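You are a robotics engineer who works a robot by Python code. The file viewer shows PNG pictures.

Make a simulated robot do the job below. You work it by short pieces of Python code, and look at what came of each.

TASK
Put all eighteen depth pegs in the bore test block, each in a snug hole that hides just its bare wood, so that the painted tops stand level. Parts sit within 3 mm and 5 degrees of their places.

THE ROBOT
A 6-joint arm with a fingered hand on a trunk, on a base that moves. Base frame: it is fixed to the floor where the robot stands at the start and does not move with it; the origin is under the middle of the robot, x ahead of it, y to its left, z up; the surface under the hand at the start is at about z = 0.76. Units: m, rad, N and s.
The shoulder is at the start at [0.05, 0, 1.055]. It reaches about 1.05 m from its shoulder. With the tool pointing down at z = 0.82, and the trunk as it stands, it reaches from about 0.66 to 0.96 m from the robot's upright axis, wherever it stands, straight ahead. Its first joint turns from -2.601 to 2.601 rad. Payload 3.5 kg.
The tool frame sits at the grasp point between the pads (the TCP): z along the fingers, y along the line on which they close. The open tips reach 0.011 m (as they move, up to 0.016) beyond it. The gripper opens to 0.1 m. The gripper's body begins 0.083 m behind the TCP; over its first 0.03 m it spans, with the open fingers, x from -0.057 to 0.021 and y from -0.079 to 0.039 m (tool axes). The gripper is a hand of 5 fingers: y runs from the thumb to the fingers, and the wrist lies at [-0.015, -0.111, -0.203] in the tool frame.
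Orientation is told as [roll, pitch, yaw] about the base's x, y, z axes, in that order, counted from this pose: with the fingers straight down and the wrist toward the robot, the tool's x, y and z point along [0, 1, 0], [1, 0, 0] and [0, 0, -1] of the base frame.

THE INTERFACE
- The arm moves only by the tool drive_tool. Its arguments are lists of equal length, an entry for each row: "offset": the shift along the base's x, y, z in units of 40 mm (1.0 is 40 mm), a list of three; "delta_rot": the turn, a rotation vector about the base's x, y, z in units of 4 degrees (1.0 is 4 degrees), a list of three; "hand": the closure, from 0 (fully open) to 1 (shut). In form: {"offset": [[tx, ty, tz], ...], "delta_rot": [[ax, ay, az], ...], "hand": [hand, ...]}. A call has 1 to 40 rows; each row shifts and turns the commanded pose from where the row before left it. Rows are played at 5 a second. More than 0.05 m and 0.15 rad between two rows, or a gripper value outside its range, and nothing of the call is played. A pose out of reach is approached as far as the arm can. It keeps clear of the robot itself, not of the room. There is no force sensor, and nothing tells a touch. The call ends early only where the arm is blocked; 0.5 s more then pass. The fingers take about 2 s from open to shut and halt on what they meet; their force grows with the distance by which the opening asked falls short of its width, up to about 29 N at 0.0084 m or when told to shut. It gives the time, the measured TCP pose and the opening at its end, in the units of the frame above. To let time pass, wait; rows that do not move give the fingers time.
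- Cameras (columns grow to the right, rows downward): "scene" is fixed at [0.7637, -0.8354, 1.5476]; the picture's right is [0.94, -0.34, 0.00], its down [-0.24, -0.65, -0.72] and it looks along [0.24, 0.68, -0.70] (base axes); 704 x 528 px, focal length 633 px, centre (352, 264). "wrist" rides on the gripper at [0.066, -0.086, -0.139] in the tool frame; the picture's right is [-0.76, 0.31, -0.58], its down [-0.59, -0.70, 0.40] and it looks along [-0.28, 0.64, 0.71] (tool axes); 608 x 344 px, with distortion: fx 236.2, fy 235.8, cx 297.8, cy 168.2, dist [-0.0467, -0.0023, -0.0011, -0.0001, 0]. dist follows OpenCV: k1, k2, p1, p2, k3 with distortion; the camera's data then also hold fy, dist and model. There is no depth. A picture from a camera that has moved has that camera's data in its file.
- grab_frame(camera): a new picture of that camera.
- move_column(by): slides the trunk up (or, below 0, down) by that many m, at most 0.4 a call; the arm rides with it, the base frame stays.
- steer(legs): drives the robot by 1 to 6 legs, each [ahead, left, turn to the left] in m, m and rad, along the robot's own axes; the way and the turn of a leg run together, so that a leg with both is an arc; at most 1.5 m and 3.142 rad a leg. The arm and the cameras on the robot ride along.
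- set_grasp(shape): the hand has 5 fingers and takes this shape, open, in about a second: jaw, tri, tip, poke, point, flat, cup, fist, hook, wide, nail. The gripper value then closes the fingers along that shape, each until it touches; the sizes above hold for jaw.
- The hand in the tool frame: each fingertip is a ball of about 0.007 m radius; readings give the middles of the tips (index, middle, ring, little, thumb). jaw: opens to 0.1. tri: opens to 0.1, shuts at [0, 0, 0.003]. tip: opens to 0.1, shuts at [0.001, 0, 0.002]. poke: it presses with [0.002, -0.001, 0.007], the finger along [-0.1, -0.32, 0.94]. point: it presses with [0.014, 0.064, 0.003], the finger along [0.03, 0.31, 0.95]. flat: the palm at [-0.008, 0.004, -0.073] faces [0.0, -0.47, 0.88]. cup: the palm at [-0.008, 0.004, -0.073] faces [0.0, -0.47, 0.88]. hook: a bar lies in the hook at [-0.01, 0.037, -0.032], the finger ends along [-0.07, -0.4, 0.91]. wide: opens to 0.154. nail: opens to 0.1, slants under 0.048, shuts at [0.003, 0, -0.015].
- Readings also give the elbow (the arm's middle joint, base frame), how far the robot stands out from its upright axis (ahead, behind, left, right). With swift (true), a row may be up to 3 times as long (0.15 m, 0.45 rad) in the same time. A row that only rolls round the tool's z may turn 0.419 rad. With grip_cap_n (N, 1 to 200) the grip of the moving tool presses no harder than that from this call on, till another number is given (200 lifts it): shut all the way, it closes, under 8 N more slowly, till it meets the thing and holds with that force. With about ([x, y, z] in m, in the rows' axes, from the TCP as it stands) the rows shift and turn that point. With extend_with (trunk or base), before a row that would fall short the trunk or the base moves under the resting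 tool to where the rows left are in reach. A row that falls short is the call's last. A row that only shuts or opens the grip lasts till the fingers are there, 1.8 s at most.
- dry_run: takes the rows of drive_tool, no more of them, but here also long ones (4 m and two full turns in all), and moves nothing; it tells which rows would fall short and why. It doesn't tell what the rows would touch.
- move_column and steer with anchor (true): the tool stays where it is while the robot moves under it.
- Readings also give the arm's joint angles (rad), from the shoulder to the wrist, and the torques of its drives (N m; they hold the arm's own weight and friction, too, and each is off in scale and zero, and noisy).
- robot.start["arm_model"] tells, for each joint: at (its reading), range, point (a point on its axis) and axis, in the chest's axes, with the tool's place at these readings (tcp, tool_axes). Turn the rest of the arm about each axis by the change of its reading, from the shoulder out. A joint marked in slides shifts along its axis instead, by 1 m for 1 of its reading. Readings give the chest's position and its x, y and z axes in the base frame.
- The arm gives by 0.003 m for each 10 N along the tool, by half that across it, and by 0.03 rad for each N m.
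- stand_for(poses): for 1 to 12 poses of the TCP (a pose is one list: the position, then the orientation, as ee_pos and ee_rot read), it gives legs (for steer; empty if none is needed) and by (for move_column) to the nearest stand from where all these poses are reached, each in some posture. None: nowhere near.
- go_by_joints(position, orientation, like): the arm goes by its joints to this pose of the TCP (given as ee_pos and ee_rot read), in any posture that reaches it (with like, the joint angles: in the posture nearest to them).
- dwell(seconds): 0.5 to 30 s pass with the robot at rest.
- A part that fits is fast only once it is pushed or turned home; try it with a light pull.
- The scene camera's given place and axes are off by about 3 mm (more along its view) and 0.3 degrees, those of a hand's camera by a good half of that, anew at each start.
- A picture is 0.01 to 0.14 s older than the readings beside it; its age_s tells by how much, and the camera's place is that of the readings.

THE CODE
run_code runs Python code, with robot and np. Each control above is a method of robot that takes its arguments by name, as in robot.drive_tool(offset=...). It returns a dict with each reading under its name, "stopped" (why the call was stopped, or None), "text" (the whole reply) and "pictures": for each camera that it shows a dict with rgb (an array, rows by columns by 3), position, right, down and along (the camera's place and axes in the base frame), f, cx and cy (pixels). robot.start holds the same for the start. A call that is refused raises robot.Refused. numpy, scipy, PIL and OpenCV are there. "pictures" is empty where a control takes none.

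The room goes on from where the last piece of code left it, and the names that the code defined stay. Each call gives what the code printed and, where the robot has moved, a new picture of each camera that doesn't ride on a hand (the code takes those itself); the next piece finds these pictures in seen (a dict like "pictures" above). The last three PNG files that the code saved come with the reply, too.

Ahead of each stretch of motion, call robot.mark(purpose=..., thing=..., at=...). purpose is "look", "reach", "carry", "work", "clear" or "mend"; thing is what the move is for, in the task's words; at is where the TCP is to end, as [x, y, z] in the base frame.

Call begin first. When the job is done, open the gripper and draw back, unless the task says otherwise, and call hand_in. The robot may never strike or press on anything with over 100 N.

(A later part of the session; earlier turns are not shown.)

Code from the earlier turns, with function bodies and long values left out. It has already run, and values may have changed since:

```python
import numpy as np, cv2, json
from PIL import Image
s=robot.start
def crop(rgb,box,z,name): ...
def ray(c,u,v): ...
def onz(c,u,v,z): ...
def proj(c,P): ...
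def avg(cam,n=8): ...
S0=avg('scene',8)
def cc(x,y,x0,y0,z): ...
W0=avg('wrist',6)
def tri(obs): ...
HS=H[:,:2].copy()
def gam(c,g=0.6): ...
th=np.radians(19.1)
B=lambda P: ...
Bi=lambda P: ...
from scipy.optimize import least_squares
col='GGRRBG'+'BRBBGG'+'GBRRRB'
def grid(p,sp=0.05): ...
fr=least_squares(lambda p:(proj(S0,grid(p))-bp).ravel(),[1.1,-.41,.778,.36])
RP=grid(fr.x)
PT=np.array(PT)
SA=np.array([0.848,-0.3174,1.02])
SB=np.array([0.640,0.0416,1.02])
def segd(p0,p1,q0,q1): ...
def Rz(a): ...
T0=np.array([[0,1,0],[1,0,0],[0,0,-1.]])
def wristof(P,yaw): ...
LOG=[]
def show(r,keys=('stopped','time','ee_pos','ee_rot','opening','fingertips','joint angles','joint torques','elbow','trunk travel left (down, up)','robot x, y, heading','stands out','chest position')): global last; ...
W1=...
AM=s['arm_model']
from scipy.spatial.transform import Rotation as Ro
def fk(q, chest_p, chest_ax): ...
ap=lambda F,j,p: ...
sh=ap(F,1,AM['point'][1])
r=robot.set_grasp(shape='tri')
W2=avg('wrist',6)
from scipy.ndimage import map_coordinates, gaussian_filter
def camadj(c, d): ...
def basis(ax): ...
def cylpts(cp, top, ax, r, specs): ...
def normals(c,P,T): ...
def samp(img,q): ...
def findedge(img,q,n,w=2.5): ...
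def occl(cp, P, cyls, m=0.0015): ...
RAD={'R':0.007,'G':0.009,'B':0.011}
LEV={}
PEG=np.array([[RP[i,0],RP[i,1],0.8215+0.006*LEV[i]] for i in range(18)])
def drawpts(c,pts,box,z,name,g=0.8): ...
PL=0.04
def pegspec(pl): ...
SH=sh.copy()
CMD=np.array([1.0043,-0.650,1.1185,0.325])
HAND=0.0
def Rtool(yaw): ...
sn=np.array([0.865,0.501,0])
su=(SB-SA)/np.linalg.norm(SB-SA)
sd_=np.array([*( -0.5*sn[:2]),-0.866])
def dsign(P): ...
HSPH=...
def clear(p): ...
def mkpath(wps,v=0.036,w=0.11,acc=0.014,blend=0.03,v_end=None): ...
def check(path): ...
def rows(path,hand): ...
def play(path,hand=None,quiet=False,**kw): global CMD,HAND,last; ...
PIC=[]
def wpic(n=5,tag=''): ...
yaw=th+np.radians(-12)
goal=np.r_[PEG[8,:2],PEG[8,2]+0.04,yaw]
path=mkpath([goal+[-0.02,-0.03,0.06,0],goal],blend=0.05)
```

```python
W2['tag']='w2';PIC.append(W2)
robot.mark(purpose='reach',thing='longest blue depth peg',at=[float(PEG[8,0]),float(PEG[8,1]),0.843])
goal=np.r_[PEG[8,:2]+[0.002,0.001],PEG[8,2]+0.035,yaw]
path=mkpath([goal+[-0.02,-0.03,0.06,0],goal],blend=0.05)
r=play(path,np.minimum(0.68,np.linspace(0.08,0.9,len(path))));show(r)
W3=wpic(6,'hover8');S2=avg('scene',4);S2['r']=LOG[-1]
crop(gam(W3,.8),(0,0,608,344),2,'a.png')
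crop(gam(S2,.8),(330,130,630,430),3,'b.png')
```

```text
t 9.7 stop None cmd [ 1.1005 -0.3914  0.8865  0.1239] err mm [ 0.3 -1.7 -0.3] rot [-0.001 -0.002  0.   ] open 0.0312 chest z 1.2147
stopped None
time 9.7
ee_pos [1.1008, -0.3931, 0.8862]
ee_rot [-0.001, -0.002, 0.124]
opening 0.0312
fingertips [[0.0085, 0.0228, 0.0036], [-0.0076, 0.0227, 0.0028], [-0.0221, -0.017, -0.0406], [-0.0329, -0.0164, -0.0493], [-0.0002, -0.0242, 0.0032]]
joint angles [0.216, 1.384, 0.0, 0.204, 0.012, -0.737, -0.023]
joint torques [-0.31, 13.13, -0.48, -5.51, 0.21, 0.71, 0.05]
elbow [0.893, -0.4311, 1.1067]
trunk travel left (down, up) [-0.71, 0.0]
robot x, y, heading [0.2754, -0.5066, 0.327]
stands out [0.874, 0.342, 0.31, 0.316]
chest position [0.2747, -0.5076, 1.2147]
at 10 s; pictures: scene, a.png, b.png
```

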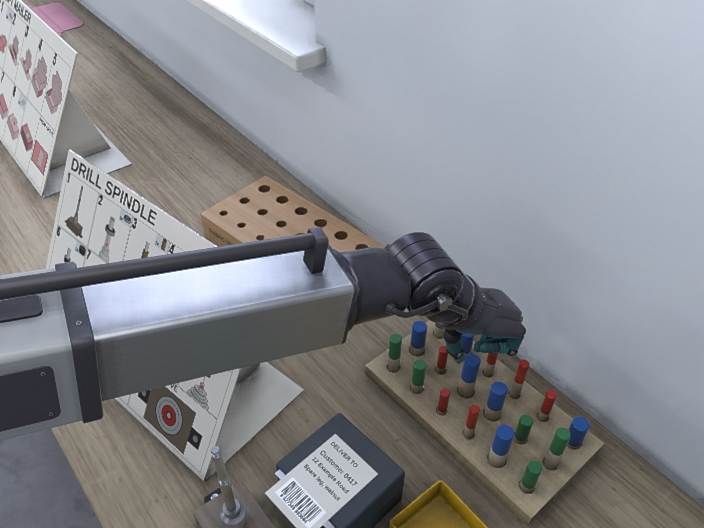

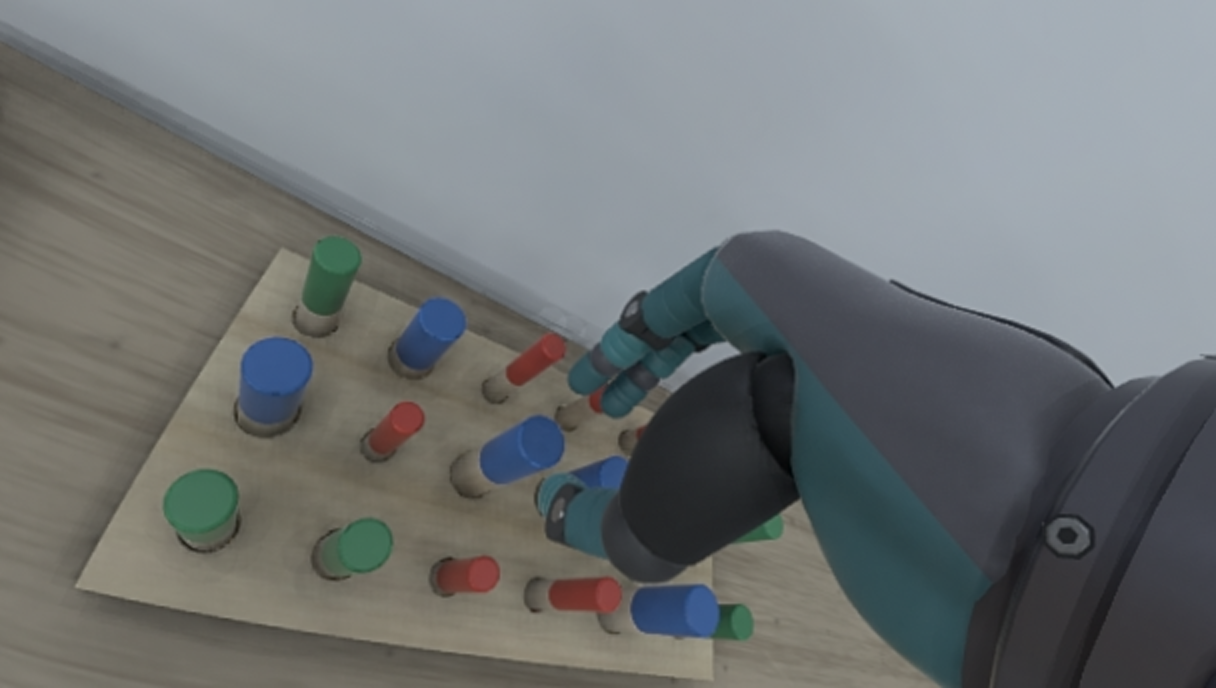

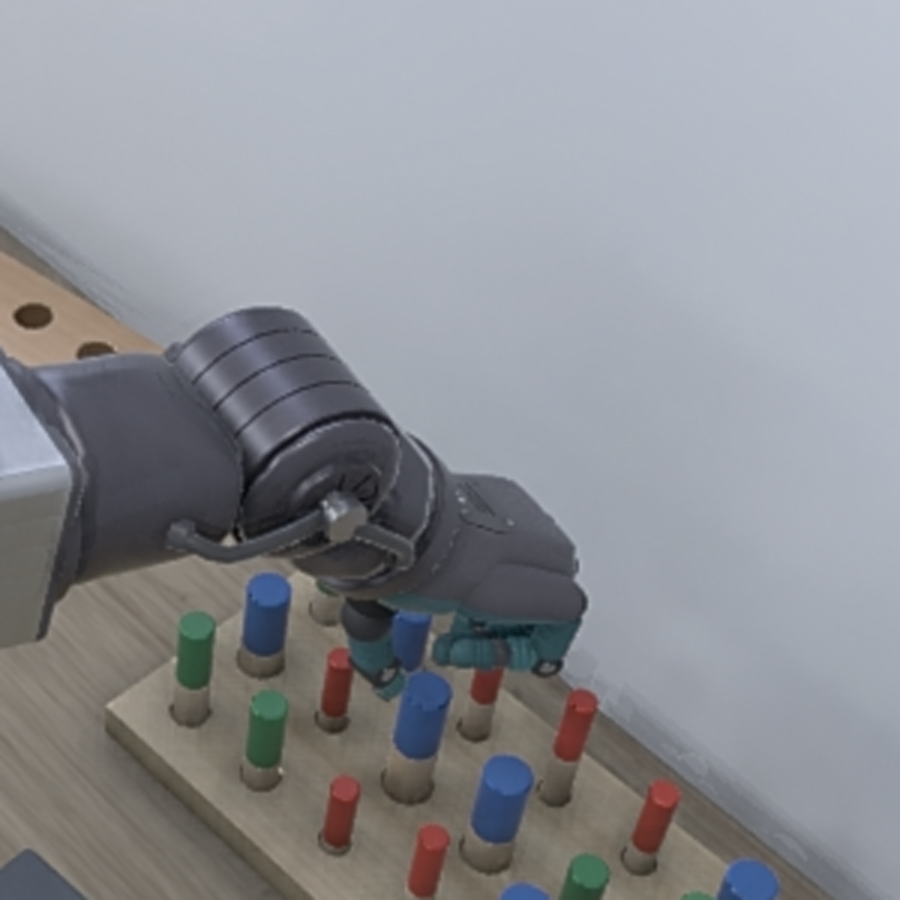

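```python
HPOLY=np.array([(560,375),(600,325),(630,285),(715,240),(770,225),(900,275),(1216,345),(1216,688),(945,688),(850,595),(800,510),(690,580),(650,590),(595,560),(535,540),(528,485),(560,465),(615,480),(630,430),(600,425),(565,400)])/2
def toolpose(r): return np.array(r['ee_pos']),Ro.from_euler('xyz',r['ee_rot']).as_matrix()@T0
def mountof(c):
    p,R=toolpose(c['r']);A=np.array([c['right'],c['down'],c['along']]).T;return R.T@(c['position']-p),R.T@A
for c in (W1,W2,W3): print(*mountof(c))
Mp=np.mean([mountof(c)[0] for c in (W1,W2,W3)],0);MA=np.mean([mountof(c)[1] for c in (W1,W2,W3)],0);U,_,Vt=np.linalg.svd(MA);MA=U@Vt
CT={k:W3[k] for k in('f','fy','cx','cy','dist')};CT.update(position=Mp,right=MA[:,0],down=MA[:,1],along=MA[:,2])
def handmask(c):
    m=np.zeros((344,608),np.uint8);cv2.fillPoly(m,[HPOLY.astype(np.int32)],1)
    for k in(0,1,4):
        q=proj(CT,c['r']['fingertips'][k])[0];cv2.circle(m,(int(q[0]),int(q[1])),14,1,-1)
    return m
def inmask(m,q):
    return m[np.clip(q[:,1].round().astype(int),0,m.shape[0]-1),np.clip(q[:,0].round().astype(int),0,m.shape[1]-1)]>0
W1['tag']='w1'
CI={'R':0,'G':1,'B':2}
class PV:
    def __init__(s): s.ix={};s.x0=[];s.sg=[]
    def add(s,n,x0,sg):
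        x0=np.atleast_1d(np.array(x0,float));s.ix[n]=slice(len(s.x0),len(s.x0)+len(x0));s.x0+=list(x0);s.sg+=list(np.broadcast_to(sg,x0.shape))
    def done(s): s.x0=np.array(s.x0);s.sg=np.array(s.sg)
    def get(s,y): x=s.x0+y*s.sg;return {n:x[i] for n,i in s.ix.items()}
def posenoise(c,d):
    o=dict(c);R=Ro.from_rotvec(d[3:]).as_matrix();p=np.array(c['r']['ee_pos'])
    o['position']=p+d[:3]+R@(np.array(c['position'])-p)
    for k in('right','down','along'):o[k]=R@np.array(c[k])
    return o
pv=PV();pv.add('sc',np.zeros(6),[.003,.003,.005,.005,.005,.005]);pv.add('wc',np.zeros(6),[.0017,.0017,.0025,.003,.003,.003])
views=[S0,W1,W2,W3]
for k in(1,2,3):pv.add('n%d'%k,np.zeros(6),[.0005]*3+[.002]*3)
pv.add('rack',[fr.x[0],fr.x[1],0.8215,fr.x[3]],[.02,.02,.02,.05]);pv.add('dxy',np.zeros(36),0.0006);pv.add('rad',[.0066,.0086,.0106],.002);pv.add('pl',[.038],.004);pv.add('step',[.006],.001);pv.done()
def cams(p): return [camadj(S0,p['sc'])]+[camadj(posenoise(views[k],p['n%d'%k]),p['wc']) for k in(1,2,3)]
def pegs(p):
    G=grid(p['rack']);G[:,:2]+=p['dxy'].reshape(18,2);G[:,2]+=p['step'][0]*np.array([LEV[i] for i in range(18)]);return G
def model(p,k,c):
    G=pegs(p);o=[cylpts(c['position'],G[i],[0,0,1],p['rad'][CI[col[i]]],pegspec(p['pl'][0])) for i in range(18)]
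    return np.vstack([a for a,b in o]),np.vstack([b for a,b in o])
# coarse start from blob centres
def blob(c,q0,cl):
    a=c['rgbf'];R_,G_,B_=a[...,0],a[...,1],a[...,2]
    m={'R':R_>1.6*G_,'G':(G_>1.35*R_)&(G_>1.15*B_),'B':(B_>1.6*R_)&(B_>1.25*G_)}[cl]
    n,lab,st,ce=cv2.connectedComponentsWithStats(m.astype(np.uint8));ok=st[:,4]>30;ok[0]=False
    d=np.linalg.norm(ce-q0,axis=1)+1e3*~ok;return ce[d.argmin()],d.min()
use={0:[0,1,2,3,4,5,6,7,9,10,12,14,15,16],1:[0,1,2,3,4,5,6,7,8,9,12,13,14,15,16],2:[0,1,2,3,4,5,6,7,8,9,12,13,14,15,16],3:[0,1,2,3,6,7,8,12,13,14]}
bo={k:np.array([blob(views[k],proj(views[k],PEG[i]-[0,0,.019])[0],col[i])[0] for i in use[k]]) for k in use}
def res0(y):
    p=pv.get(y);C=cams(p);G=pegs(p)
    return np.r_[np.concatenate([((proj(C[k],G[use[k]]-[0,0,.018])-bo[k])/0.7).ravel() for k in use]),y]
f=least_squares(res0,np.zeros(len(pv.x0)));y=f.x
for it,w in enumerate((2.5,1.8,1.5)):
    p=pv.get(y);C=cams(p);G=pegs(p);obs=[]
    for k,c in enumerate(C):
        P,T=model(p,k,c);q,n=normals(c,P,T);e,gq=findedge(views[k]['rgbf'],q,n,w);ok=gq>6
        idx=np.repeat(np.arange(18),len(P)//18)
        for i in range(18): ok[idx==i]&=~occl(c['position'],P[idx==i],[(G[j,0],G[j,1],.778,G[j,2],RAD[col[j]]) for j in range(18) if j!=i])
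        if k: ok&=~inmask(handmask(views[k]),q)
        obs.append((ok,e,n))
    def res(y):
        p=pv.get(y);C=cams(p);o=[]
        for k,c in enumerate(C):
            ok,e,n=obs[k];r_=((proj(c,model(p,k,c)[0])-e)*n).sum(1)[ok]/0.35;o.append(r_/(1+(r_/2)**2)**.25/1.5)
        return np.r_[np.concatenate(o),y]
    f=least_squares(res,y,max_nfev=8);y=f.x;print(it,np.std(f.fun[:-len(y)])*.35*1.5)
p=pv.get(y);sd=np.sqrt(np.diag(np.linalg.inv(f.jac.T@f.jac)))*pv.sg
for n_ in p: print(n_,np.round(p[n_]*1000,2),np.round(sd[pv.ix[n_]]*1000,2) if n_!='dxy' else '')
C=cams(p);ctc=camadj(CT,p['wc']);aa=np.linspace(0,6.28,24)
def ballpts(ct,P,r=0.007):
    d=np.array(P)-ct['position'];e1,e2,_=basis(d);return proj(ct,np.array(P)+r*(np.cos(aa)[:,None]*e1+np.sin(aa)[:,None]*e2))
drawpts(W3,[(proj(C[3],model(p,3,C[3])[0]),(255,255,0))]+[(ballpts(ctc,W3['r']['fingertips'][k]),(255,0,255)) for k in(0,1,4)],(70,105,340,325),5,'a.png')
print(pegs(p)[8],CMD)
```

```text
[ 0.0655 -0.0856 -0.1398] [[-0.757  -0.5881 -0.285 ]
 [ 0.3078 -0.7056  0.6383]
 [-0.5764  0.3955  0.7151]]
[ 0.0655 -0.0855 -0.1398] [[-0.7574 -0.5874 -0.2851]
 [ 0.3073 -0.7059  0.6382]
 [-0.5762  0.3957  0.7152]]
[ 0.0672 -0.088  -0.1381] [[-0.7559 -0.5899 -0.284 ]
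 [ 0.3078 -0.7031  0.641 ]
 [-0.5779  0.3971  0.713 ]]
0 0.2622481604558545
1 0.2103208295205631
2 0.19961437292586232
sc [ 0.87 -1.45 -3.45  4.21 -1.38 -8.34] [1.95 1.97 1.97 1.71 1.88 1.94]
wc [-1.37 -0.88  0.71  3.32 -1.37 -2.4 ] [1.52 1.49 1.98 1.8  1.43 1.72]
n1 [-0.28  0.07  0.17  0.51  0.98  1.7 ] [0.43 0.39 0.41 1.36 1.47 1.23]
n2 [-0.36  0.1   0.19  0.2   1.23  1.19] [0.43 0.39 0.41 1.36 1.47 1.23]
n3 [ 0.62 -0.17 -0.42 -1.24 -2.53 -1.25] [0.45 0.43 0.42 1.46 1.6  1.26]
rack [1110.75 -411.36  824.54  372.26] [1.72 1.52 1.93 2.6 ]
dxy [ 0.14 -0.12  0.15  0.05  0.18  0.1   0.02  0.13 -0.03  0.01  0.06  0.05 -0.   -0.17  0.   -0.08  0.04  0.12  0.06  0.1  -0.08 -0.03 -0.05  0.04 -0.1  -0.36
 -0.06 -0.11 -0.05  0.06 -0.13 -0.07  0.07  0.23 -0.22  0.06] 
rad [ 6.68  8.72 10.92] [0.03 0.03 0.03]
pl [38.65] [0.16]
step [6.] [0.05]
[ 1.1017 -0.388   0.8546] [ 1.1005 -0.3914  0.8865  0.1239]
at 10 s; pictures: a.png
```

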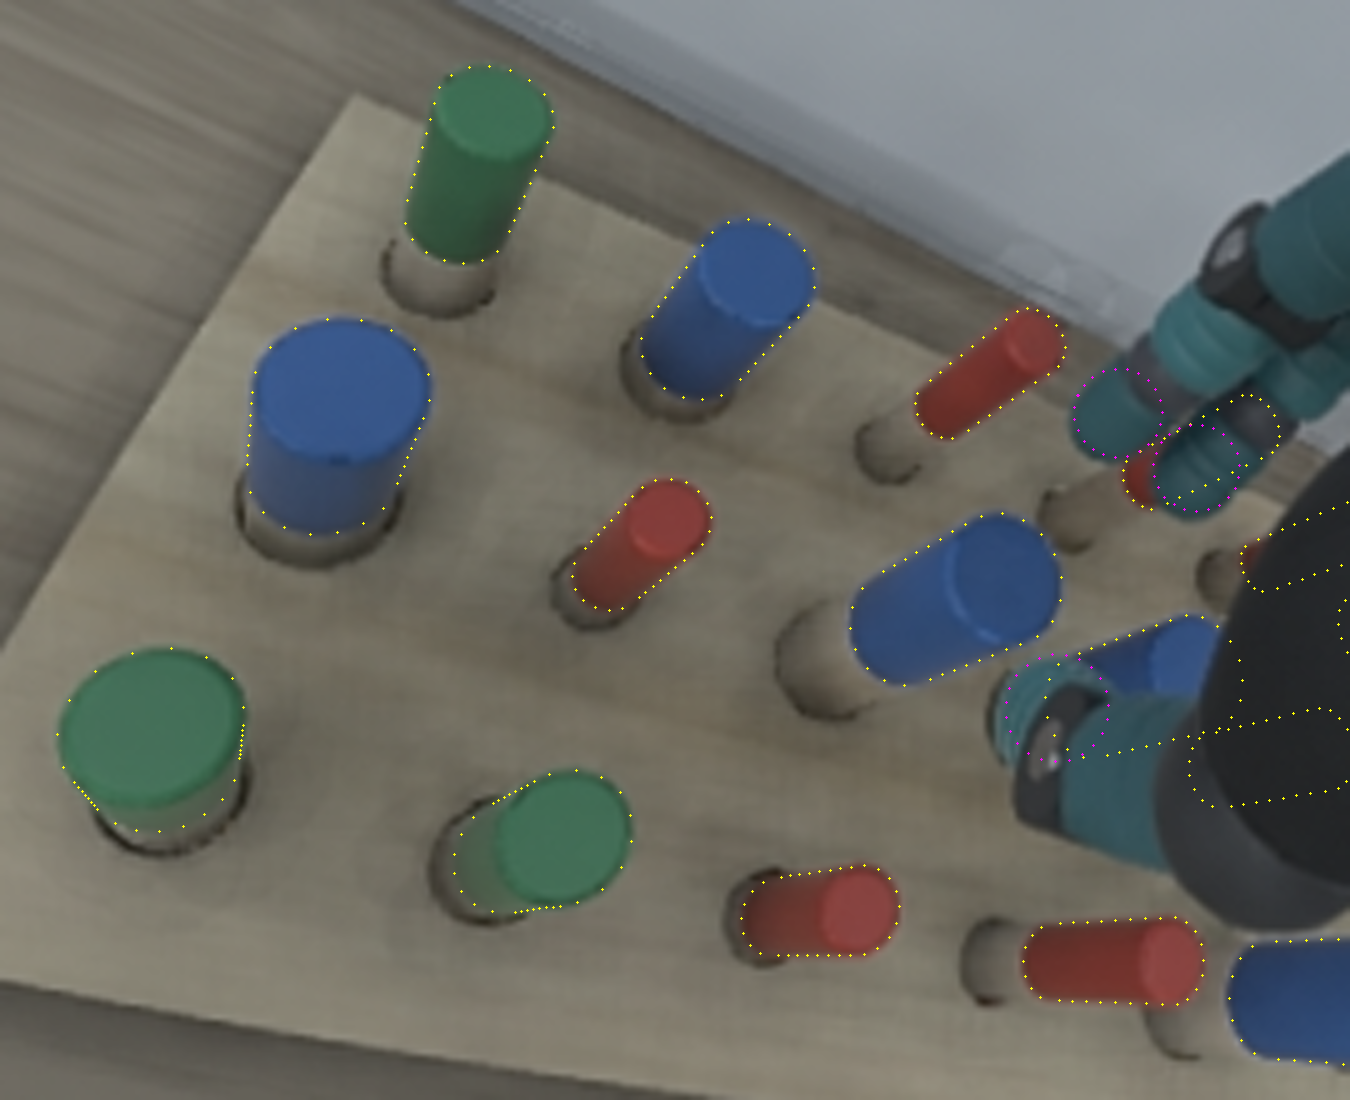

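```python
for i in range(3):
    c=robot.grab_frame(camera='wrist')['pictures']['wrist'];print(c['position'],c['along'],c['age_s'])
print(W3['position'],W3['along'])
def toolfromcam(c,Mp,MA):
    A=np.array([c['right'],c['down'],c['along']]).T;R=A@MA.T
    return np.array(c['position'])-R@Mp,Ro.from_matrix(R@T0.T).as_euler('xyz')
W0['r']=s
for c in (W0,W1,W2,W3):
    r=c['r'];F=fk(r['joint angles'],r['chest position'],r['chest axes'])
    print(r['ee_pos'],r['ee_rot'],'fk',ap(F,6,AM['tcp']),'mount',mountof(c)[0],Ro.from_matrix(mountof(c)[1]@mountof(W1)[1].T).as_rotvec())
print(toolfromcam(W3,*mountof(W1)))
print(robot.dry_run(offset=[[0,0,0]],delta_rot=[[0,0,0]],hand=[HAND]))
print([m for m in dir(robot) if not m.startswith('_')])
```

```text
[ 1.0049 -0.3372  1.0241] [ 0.6727 -0.2031 -0.7114] 0.048
[ 1.0049 -0.3372  1.0241] [ 0.6727 -0.2031 -0.7114] 0.048
[ 1.0049 -0.3372  1.0241] [ 0.6727 -0.2031 -0.7114] 0.048
[ 1.0049 -0.3372  1.0241] [ 0.6727 -0.2031 -0.7114]
[0.6452, -0.3663, 0.9583] [0.0, 0.001, 0.0] fk [ 0.6469 -0.3674  0.9592] mount [ 0.0669 -0.0861 -0.1381] [-0.0043  0.0012 -0.0018]
[1.0042, -0.6497, 1.1187] [0.0, -0.004, 0.325] fk [ 1.0048 -0.6498  1.1192] mount [ 0.0655 -0.0856 -0.1398] [-0.  0.  0.]
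[1.0044, -0.6502, 1.1184] [0.0, -0.004, 0.325] fk [ 1.0053 -0.6503  1.1176] mount [ 0.0655 -0.0855 -0.1398] [-0.      0.0004  0.0006]
[1.1008, -0.3931, 0.8862] [-0.001, -0.002, 0.124] fk [ 1.0996 -0.3906  0.8849] mount [ 0.0672 -0.088  -0.1381] [-0.0029 -0.0007 -0.0022]
(array([ 1.0988, -0.3916,  0.8848]), array([-0.0018, -0.0049,  0.1262]))
{'stopped': None, 'text': 'every row is in reach\nfingertips at the last pose, as now bent (base frame): [[1.123, -0.38, 0.882], [1.125, -0.397, 0.883], [1.087, -0.417, 0.927], [1.089, -0.426, 0.935], [1.077, -0.395, 0.883]]', 'every row is in reach': '', 'fingertips at the last pose, as now bent (base frame)': [[1.123, -0.38, 0.882], [1.125, -0.397, 0.883], [1.087, -0.417, 0.927], [1.089, -0.426, 0.935], [1.077, -0.395, 0.883]], 'pictures': {}}
['Refused', 'start']
at 10 s; pictures: scene
```

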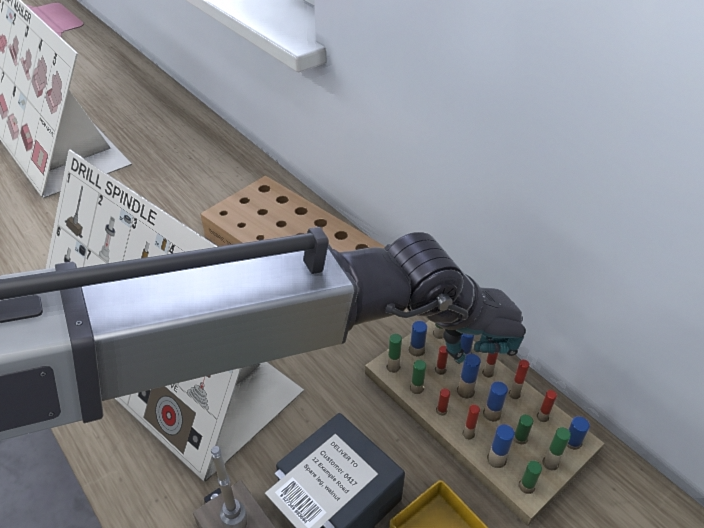

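```python
ims=[]
for c in (W0,W2,W3):
    row=[]
    for k in(0,1,4):
        q=proj(ctc,c['r']['fingertips'][k])[0];x0,y0=int(q[0])-20,int(q[1])-20
        row.append(drawpts(c,[(ballpts(ctc,c['r']['fingertips'][k]),(255,0,255))],(x0,y0,x0+40,y0+40),8,None,0.6))
    ims.append(np.hstack(row))
Image.fromarray(np.vstack(ims)).save('a.png')
```

```text
at 10 s; pictures: a.png
```

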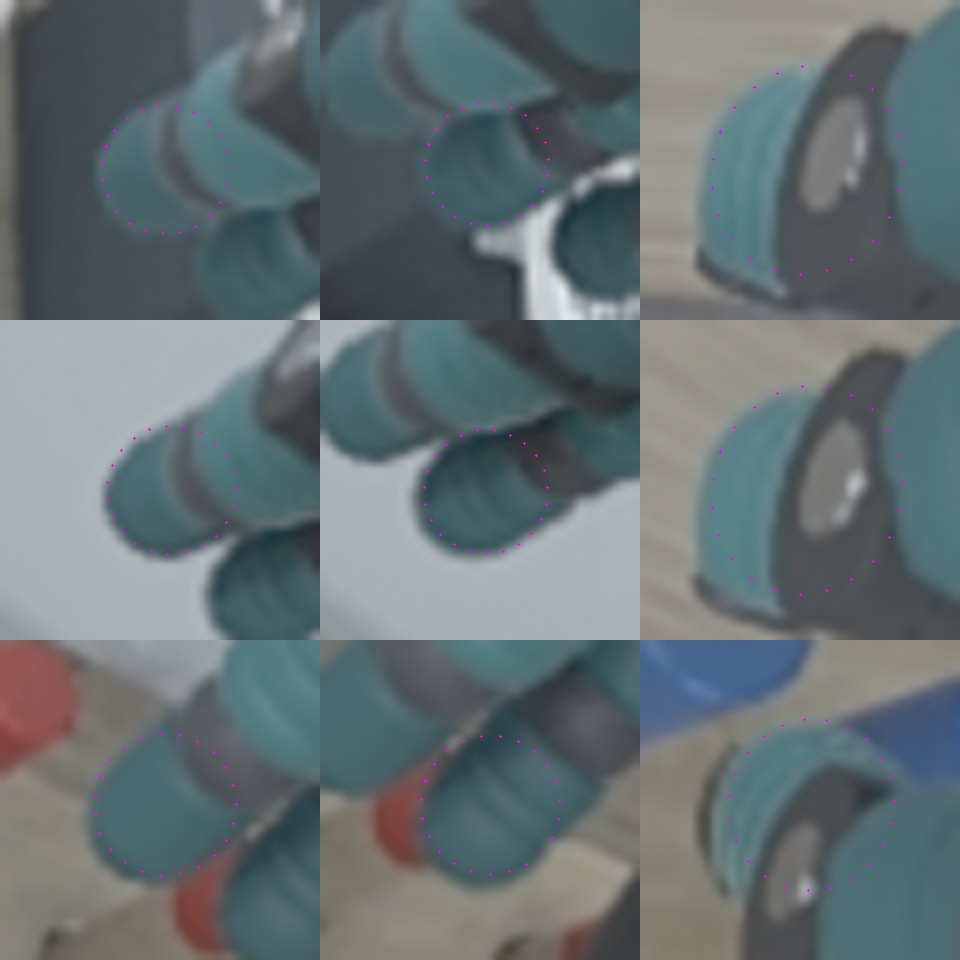

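```python
RACK=p['rack'].copy();PEG=grid(RACK);PEG[:,2]+=0.006*np.array([LEV[i] for i in range(18)])
RADV={k:float(p['rad'][CI[k]]) for k in 'RGB'};PLV=float(p['pl'][0]);SCAD=p['sc'].copy();CTC=ctc
def camat(pos,R,ct=None):
    ct=ct or CTC;o=dict(ct);o['position']=np.array(pos)+R@ct['position']
    for k in('right','down','along'):o[k]=R@ct[k]
    return o
def tool_of(c,ct=None):
    ct=ct or CTC;A=np.array([c['right'],c['down'],c['along']]).T;M=np.array([ct['right'],ct['down'],ct['along']]).T
    R=A@M.T;return c['position']-R@ct['position'],R
tp_,tR=tool_of(C[3]);print(tp_,Ro.from_matrix(tR@T0.T).as_euler('xyz'),CMD,PEG[8],'peg in tool',tR.T@(PEG[8]-tp_))
print(CTC['position'],CT['position'])
SCc=camadj(S2,SCAD)
tips=[tp_+tR@np.array(t) for t in last['fingertips']]
pts=[(ballpts(SCc,t),(255,0,255)) for t in tips]
for x_,cl in((-0.028,(255,255,0)),(-0.043,(0,255,255))):
    pts.append((proj(SCc,[tp_+tR@np.array([x_,yy,zz]) for yy in(0,.01,.02,.03,.04) for zz in(-0.02,-0.03,-0.04)]),cl))
drawpts(S2,pts,(435,305,535,375),10,'a.png',0.6)
im=cv2.resize(S2['rgb'],None,fx=2,fy=2)
w_=wristof(CMD[:3],CMD[3]);r_=np.linalg.norm(w_-SH);u=(w_-SH)/r_;l=np.cross([0,0,1],u);l/=np.linalg.norm(l);up=np.cross(u,l)
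for h,c_,t0,t1 in((0.036,(255,0,0),0.39,r_-0.099),(0.045,(0,255,0),0.3,0.39)):
    for a_,b_ in((1,1),(-1,1),(-1,-1)):
        q=(proj(SCc,[SH+u*t+l*h*a_+up*h*b_ for t in(t0,t1)])*2).astype(int);cv2.line(im,tuple(map(int,q[0])),tuple(map(int,q[1])),c_,1)
Image.fromarray(im[400:900,:1100]).save('b.png')
```

```text
[ 1.1001 -0.3923  0.8849] [-0.0032 -0.0063  0.1244] [ 1.1005 -0.3914  0.8865  0.1239] [ 1.1017 -0.3881  0.8545] peg in tool [0.0041 0.0019 0.0303]
[ 0.0674 -0.0857 -0.1383] [ 0.0661 -0.0864 -0.1393]
at 10 s; pictures: a.png, b.png
```

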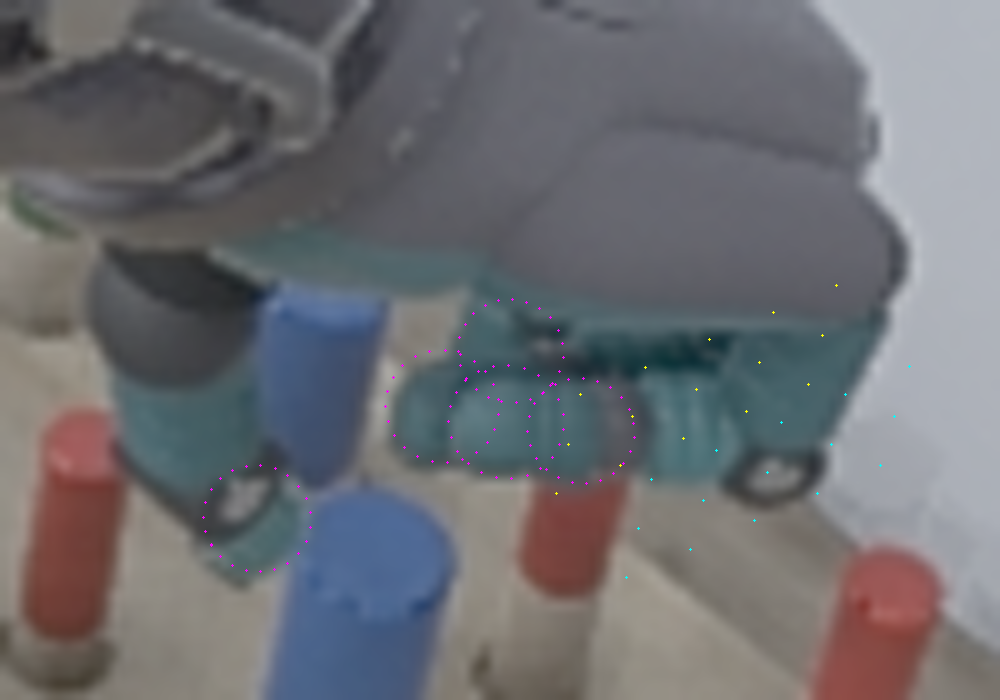

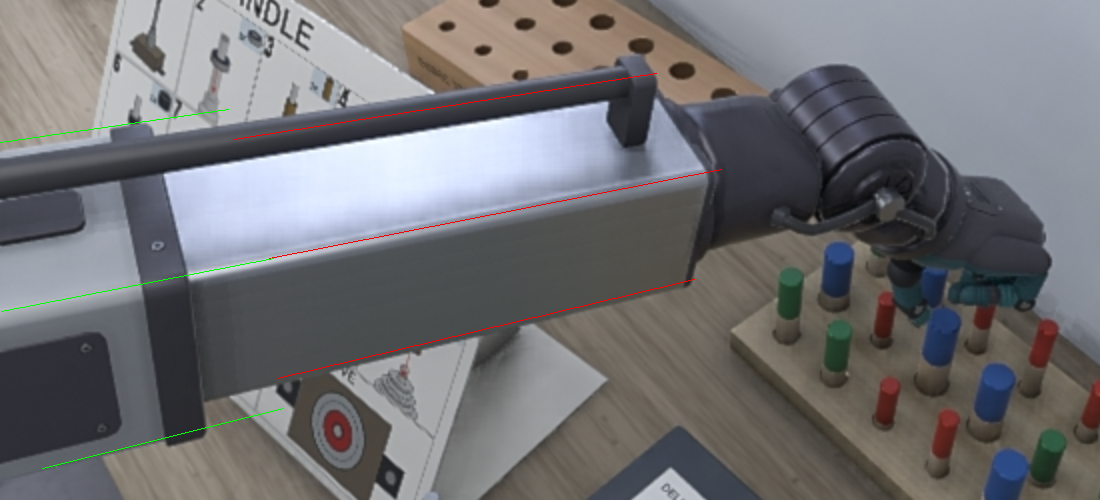

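```python
def fitcam(c,present,cam0,sig=(0.002,0.004),extra_occ=(),verbose=False):
    # camera pose against the pegs still standing in the rack
    d=np.zeros(6);hm=handmask(c);sg=np.array([sig[0]]*3+[sig[1]]*3)
    for w in(3.5,2.5,1.5,1.3):
        cam=camadj(cam0,d);P=[];T=[]
        for i in present:
            a,b=cylpts(cam['position'],PEG[i],[0,0,1],RADV[col[i]],pegspec(PLV))
            ok=~occl(cam['position'],a,[(PEG[j,0],PEG[j,1],.778,PEG[j,2],RAD[col[j]]) for j in present if j!=i]+list(extra_occ))
            P.append(a[ok]);T.append(b[ok])
        P=np.vstack(P);T=np.vstack(T);q,n=normals(cam,P,T);e,gq=findedge(c['rgbf'],q,n,w);ok=(gq>6)&~inmask(hm,q)
        P,e,n=P[ok],e[ok],n[ok]
        def res(y):
            r_=((proj(camadj(cam0,y*sg),P)-e)*n).sum(1)/0.35;return np.r_[r_/(1+(r_/2)**2)**.25/1.5,y]
        f=least_squares(res,d/sg);d=f.x*sg
    if verbose: print('fit',len(P),round(float(np.std(f.fun[:-6])*.525),3),np.round(d*1000,1))
    return camadj(cam0,d)
dlt=tR@(tR.T@(PEG[8]-tp_)-[0.0003,0.0006,-0.008]);print(dlt)
g=CMD+np.r_[dlt,0]
r=play(mkpath([g+[0,0,0.025,0],g],v=0.014,acc=0.007,blend=0.008));show(r,('ee_pos','ee_rot','fingertips','joint torques'))
W4=wpic(6,'at8');OFF=tp_-LOG[-2]['cmd'][:3]
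inrack=list(range(18))
c4=fitcam(W4,[i for i in inrack if i!=8],camat(CMD[:3]+OFF,tR),extra_occ=[(*PEG[8,:2],.778,PEG[8,2],.011)],verbose=True)
t4,R4=tool_of(c4);print(t4-CMD[:3],Ro.from_matrix(R4@T0.T).as_euler('xyz'),'peg in tool',R4.T@(PEG[8]-t4))
drawpts(W4,[(proj(c4,cylpts(c4['position'],PEG[8],[0,0,1],RADV['B'],pegspec(PLV))[0]),(255,255,0))],(210,150,350,290),6,'a.png',.6)
```

```text
[ 0.0011  0.0038 -0.0383]
t 11.1 stop None cmd [ 1.1016 -0.3876  0.8482  0.1239] err mm [-1.7 -0.5 -0.2] rot [-0.001 -0.003  0.   ] open 0.0313 chest z 1.2147
ee_pos [1.0999, -0.3881, 0.848]
ee_rot [-0.001, -0.003, 0.124]
fingertips [[0.0085, 0.0228, 0.0036], [-0.0076, 0.0227, 0.0028], [-0.0221, -0.017, -0.0406], [-0.0329, -0.0164, -0.0493], [-0.0002, -0.0242, 0.0032]]
joint torques [-0.53, 13.43, -0.36, -6.64, 0.16, 0.69, 0.1]
fit 132 0.482 [-5.  -0.5  3.5  2.1 -1.8 -7. ]
[-0.0006 -0.0012  0.0315] [-0.0058 -0.0048  0.1314] peg in tool [0.0008 0.0006 0.0252]
at 11 s; pictures: scene, a.png
```

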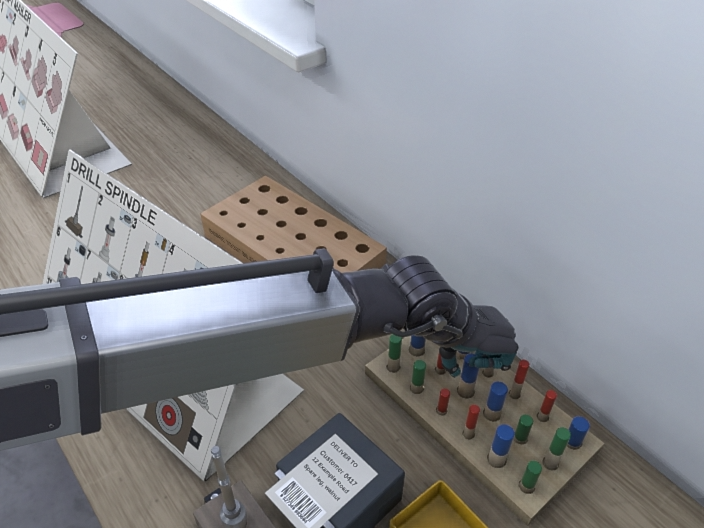

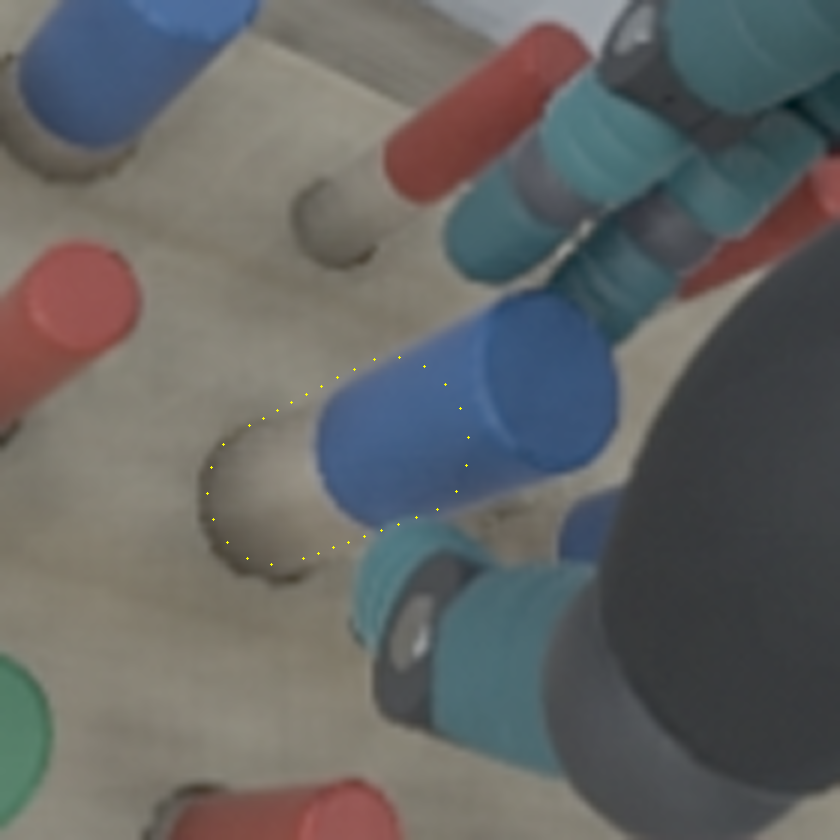

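```python
def show(r,keys=('opening','fingertips','joint torques')):
    for k in keys: print(k,r[k])
OFF=tp_-np.array([1.1005,-0.3914,0.8865])
c4=fitcam(W4,[i for i in inrack if i!=8],camat(CMD[:3]+OFF,tR),extra_occ=[(*PEG[8,:2],.778,PEG[8,2],.011)],verbose=True)
t4,R4=tool_of(c4);print(t4-CMD[:3],Ro.from_matrix(R4@T0.T).as_euler('xyz'),'peg in tool',R4.T@(PEG[8]-t4))
print(toolfromcam(W4,Mp,MA))
drawpts(W4,[(proj(c4,cylpts(c4['position'],PEG[i],[0,0,1],RADV[col[i]],pegspec(PLV))[0]),(255,255,0)) for i in range(18)],(50,90,350,344),4,'a.png',.6)
```

```text
fit 306 0.271 [-0.4 -0.6 -1.5  2.4  0.4  1. ]
[-0.0009  0.0003 -0.0004] [-0.0021 -0.0086  0.125 ] peg in tool [-0.0009  0.0009 -0.0068]
(array([ 1.1023, -0.3849,  0.8474]), array([-0.0004, -0.0052,  0.1236]))
at 11 s; pictures: a.png
```

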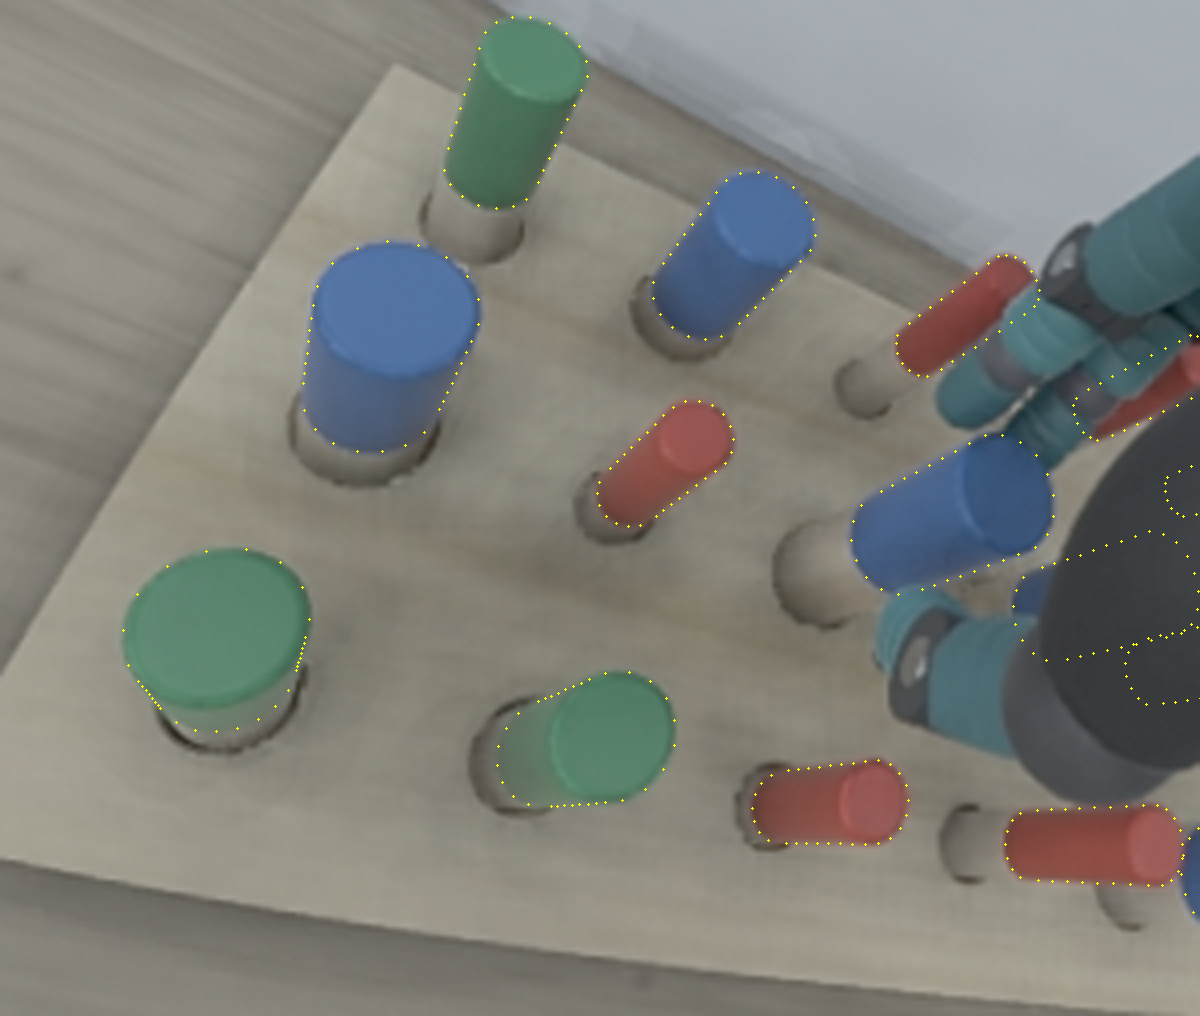

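```python
r=play(np.array([CMD]),1.0,grip_cap_n=10);show(r)
W5=wpic(6,'grip8')
c5=fitcam(W5,[i for i in inrack if i!=8],c4,extra_occ=[(*PEG[8,:2],.778,PEG[8,2],.011)],verbose=True)
t5,R5=tool_of(c5);print(t5-CMD[:3],Ro.from_matrix(R5@T0.T).as_euler('xyz'),'peg in tool',R5.T@(PEG[8]-t5))
drawpts(W5,[(proj(c5,cylpts(c5['position'],PEG[8],[0,0,1],RADV['B'],pegspec(PLV))[0]),(255,255,0))],(220,160,340,270),8,'a.png',.6)
```

```text
t 12.6 stop None cmd [ 1.1016 -0.3876  0.8482  0.1239] err mm [-1.2 -0.6 -0.2] rot [-0.001 -0.003  0.   ] open 0.0175 chest z 1.2147
opening 0.0175
fingertips [[0.0088, 0.0128, 0.0035], [-0.0094, 0.0159, 0.0045], [-0.023, -0.0177, -0.047], [-0.0325, -0.0167, -0.0561], [0.0005, -0.0159, 0.0017]]
joint torques [-0.37, 13.63, -0.39, -6.4, 0.1, 0.59, 0.08]
fit 306 0.278 [ 0.3 -0.2  0.4  0.3  0.1  0. ]
[-0.0004  0.0002 -0.0005] [-0.0021 -0.0089  0.1251] peg in tool [-0.0007  0.0004 -0.0068]
at 13 s; pictures: scene, a.png
```

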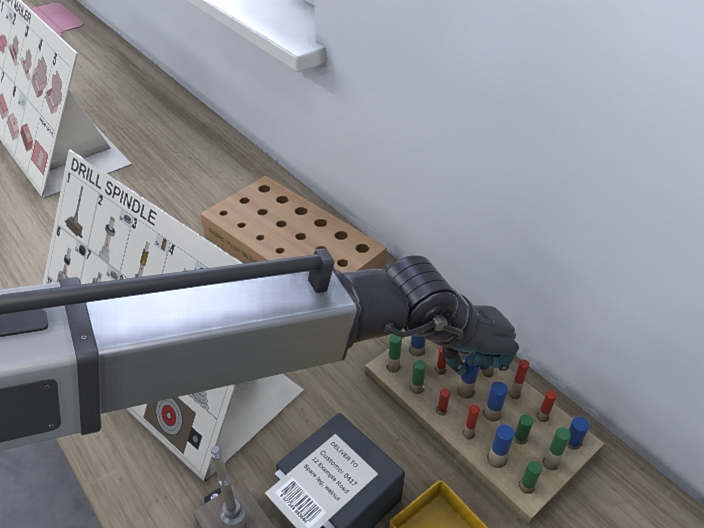

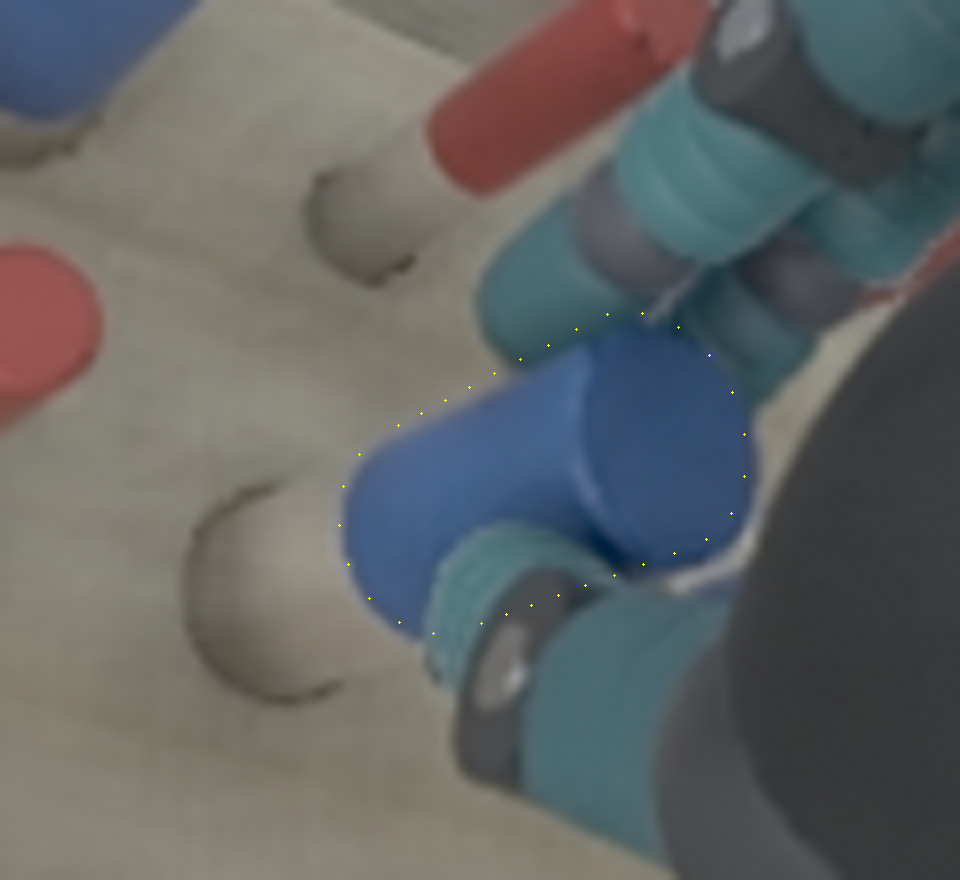

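```python
inrack.remove(8)
SCA=camadj(S0,SCAD)
fb=least_squares(lambda p:(proj(SCA,grid(p))-HS).ravel(),[.95,0,.81,.48]);print('block',fb.x,np.std(fb.fun));BLK=fb.x.copy();HOLE=grid(BLK);print(B(HOLE[[0,5,12,17]]))
g=np.r_[Bi([0.955,-0.525,0.915]),yaw]
robot.mark(purpose='carry',thing='longest blue depth peg',at=[float(x) for x in HOLE[15]+[0,0,0.032]])
path=mkpath([CMD+[0,0,0.115,0],np.r_[Bi([0.945,-0.60,0.95]),yaw],g],acc=0.008,blend=[0.045,0.04]);print(np.c_[B(path[:,:3])],check(path))
r=play(path);show(r)
W6=wpic(12,'look1');crop(gam(W6,.7),(0,0,608,344),2,'a.png');crop(gam(W6,.5),(0,160,260,344),5,'b.png')
```

```text
block [0.9484 0.0011 0.8162 0.4952] 0.05131058625890118
[[ 0.827  -0.194   0.8162]
 [ 0.8673 -0.4407  0.8162]
 [ 0.9257 -0.1779  0.8162]
 [ 0.966  -0.4246  0.8162]]
[[ 0.9141 -0.7267  0.8527]
 [ 0.9141 -0.7267  0.8651]
 [ 0.9141 -0.7267  0.8855]
 [ 0.9141 -0.7267  0.9139]
 [ 0.916  -0.7189  0.9474]
 [ 0.9237 -0.6872  0.9589]
 [ 0.9322 -0.6525  0.9555]
 [ 0.9404 -0.6178  0.9509]
 [ 0.9467 -0.5845  0.9416]
 [ 0.9505 -0.5586  0.9307]
 [ 0.953  -0.5402  0.9221]
 [ 0.9545 -0.529   0.9169]
 [ 0.955  -0.525   0.915 ]] {'n': 13, 'r': np.float64(0.7084), 'arm': 0.0788, 'hand': 0.1259, 'wall': 0.0261}
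t 16.3 stop None cmd [ 1.0742 -0.1836  0.915   0.1239] err mm [1.1 0.3 0. ] rot [-0.001 -0.002  0.   ] open 0.0168 chest z 1.2151
opening 0.0168
fingertips [[0.0081, 0.0132, 0.0033], [-0.0094, 0.0159, 0.0045], [-0.023, -0.0191, -0.0547], [-0.0327, -0.0164, -0.0635], [-0.0005, -0.0156, 0.0028]]
joint torques [-0.5, 13.81, -0.41, -4.01, -0.12, 0.61, 0.04]
at 16 s; pictures: scene, a.png, b.png
```

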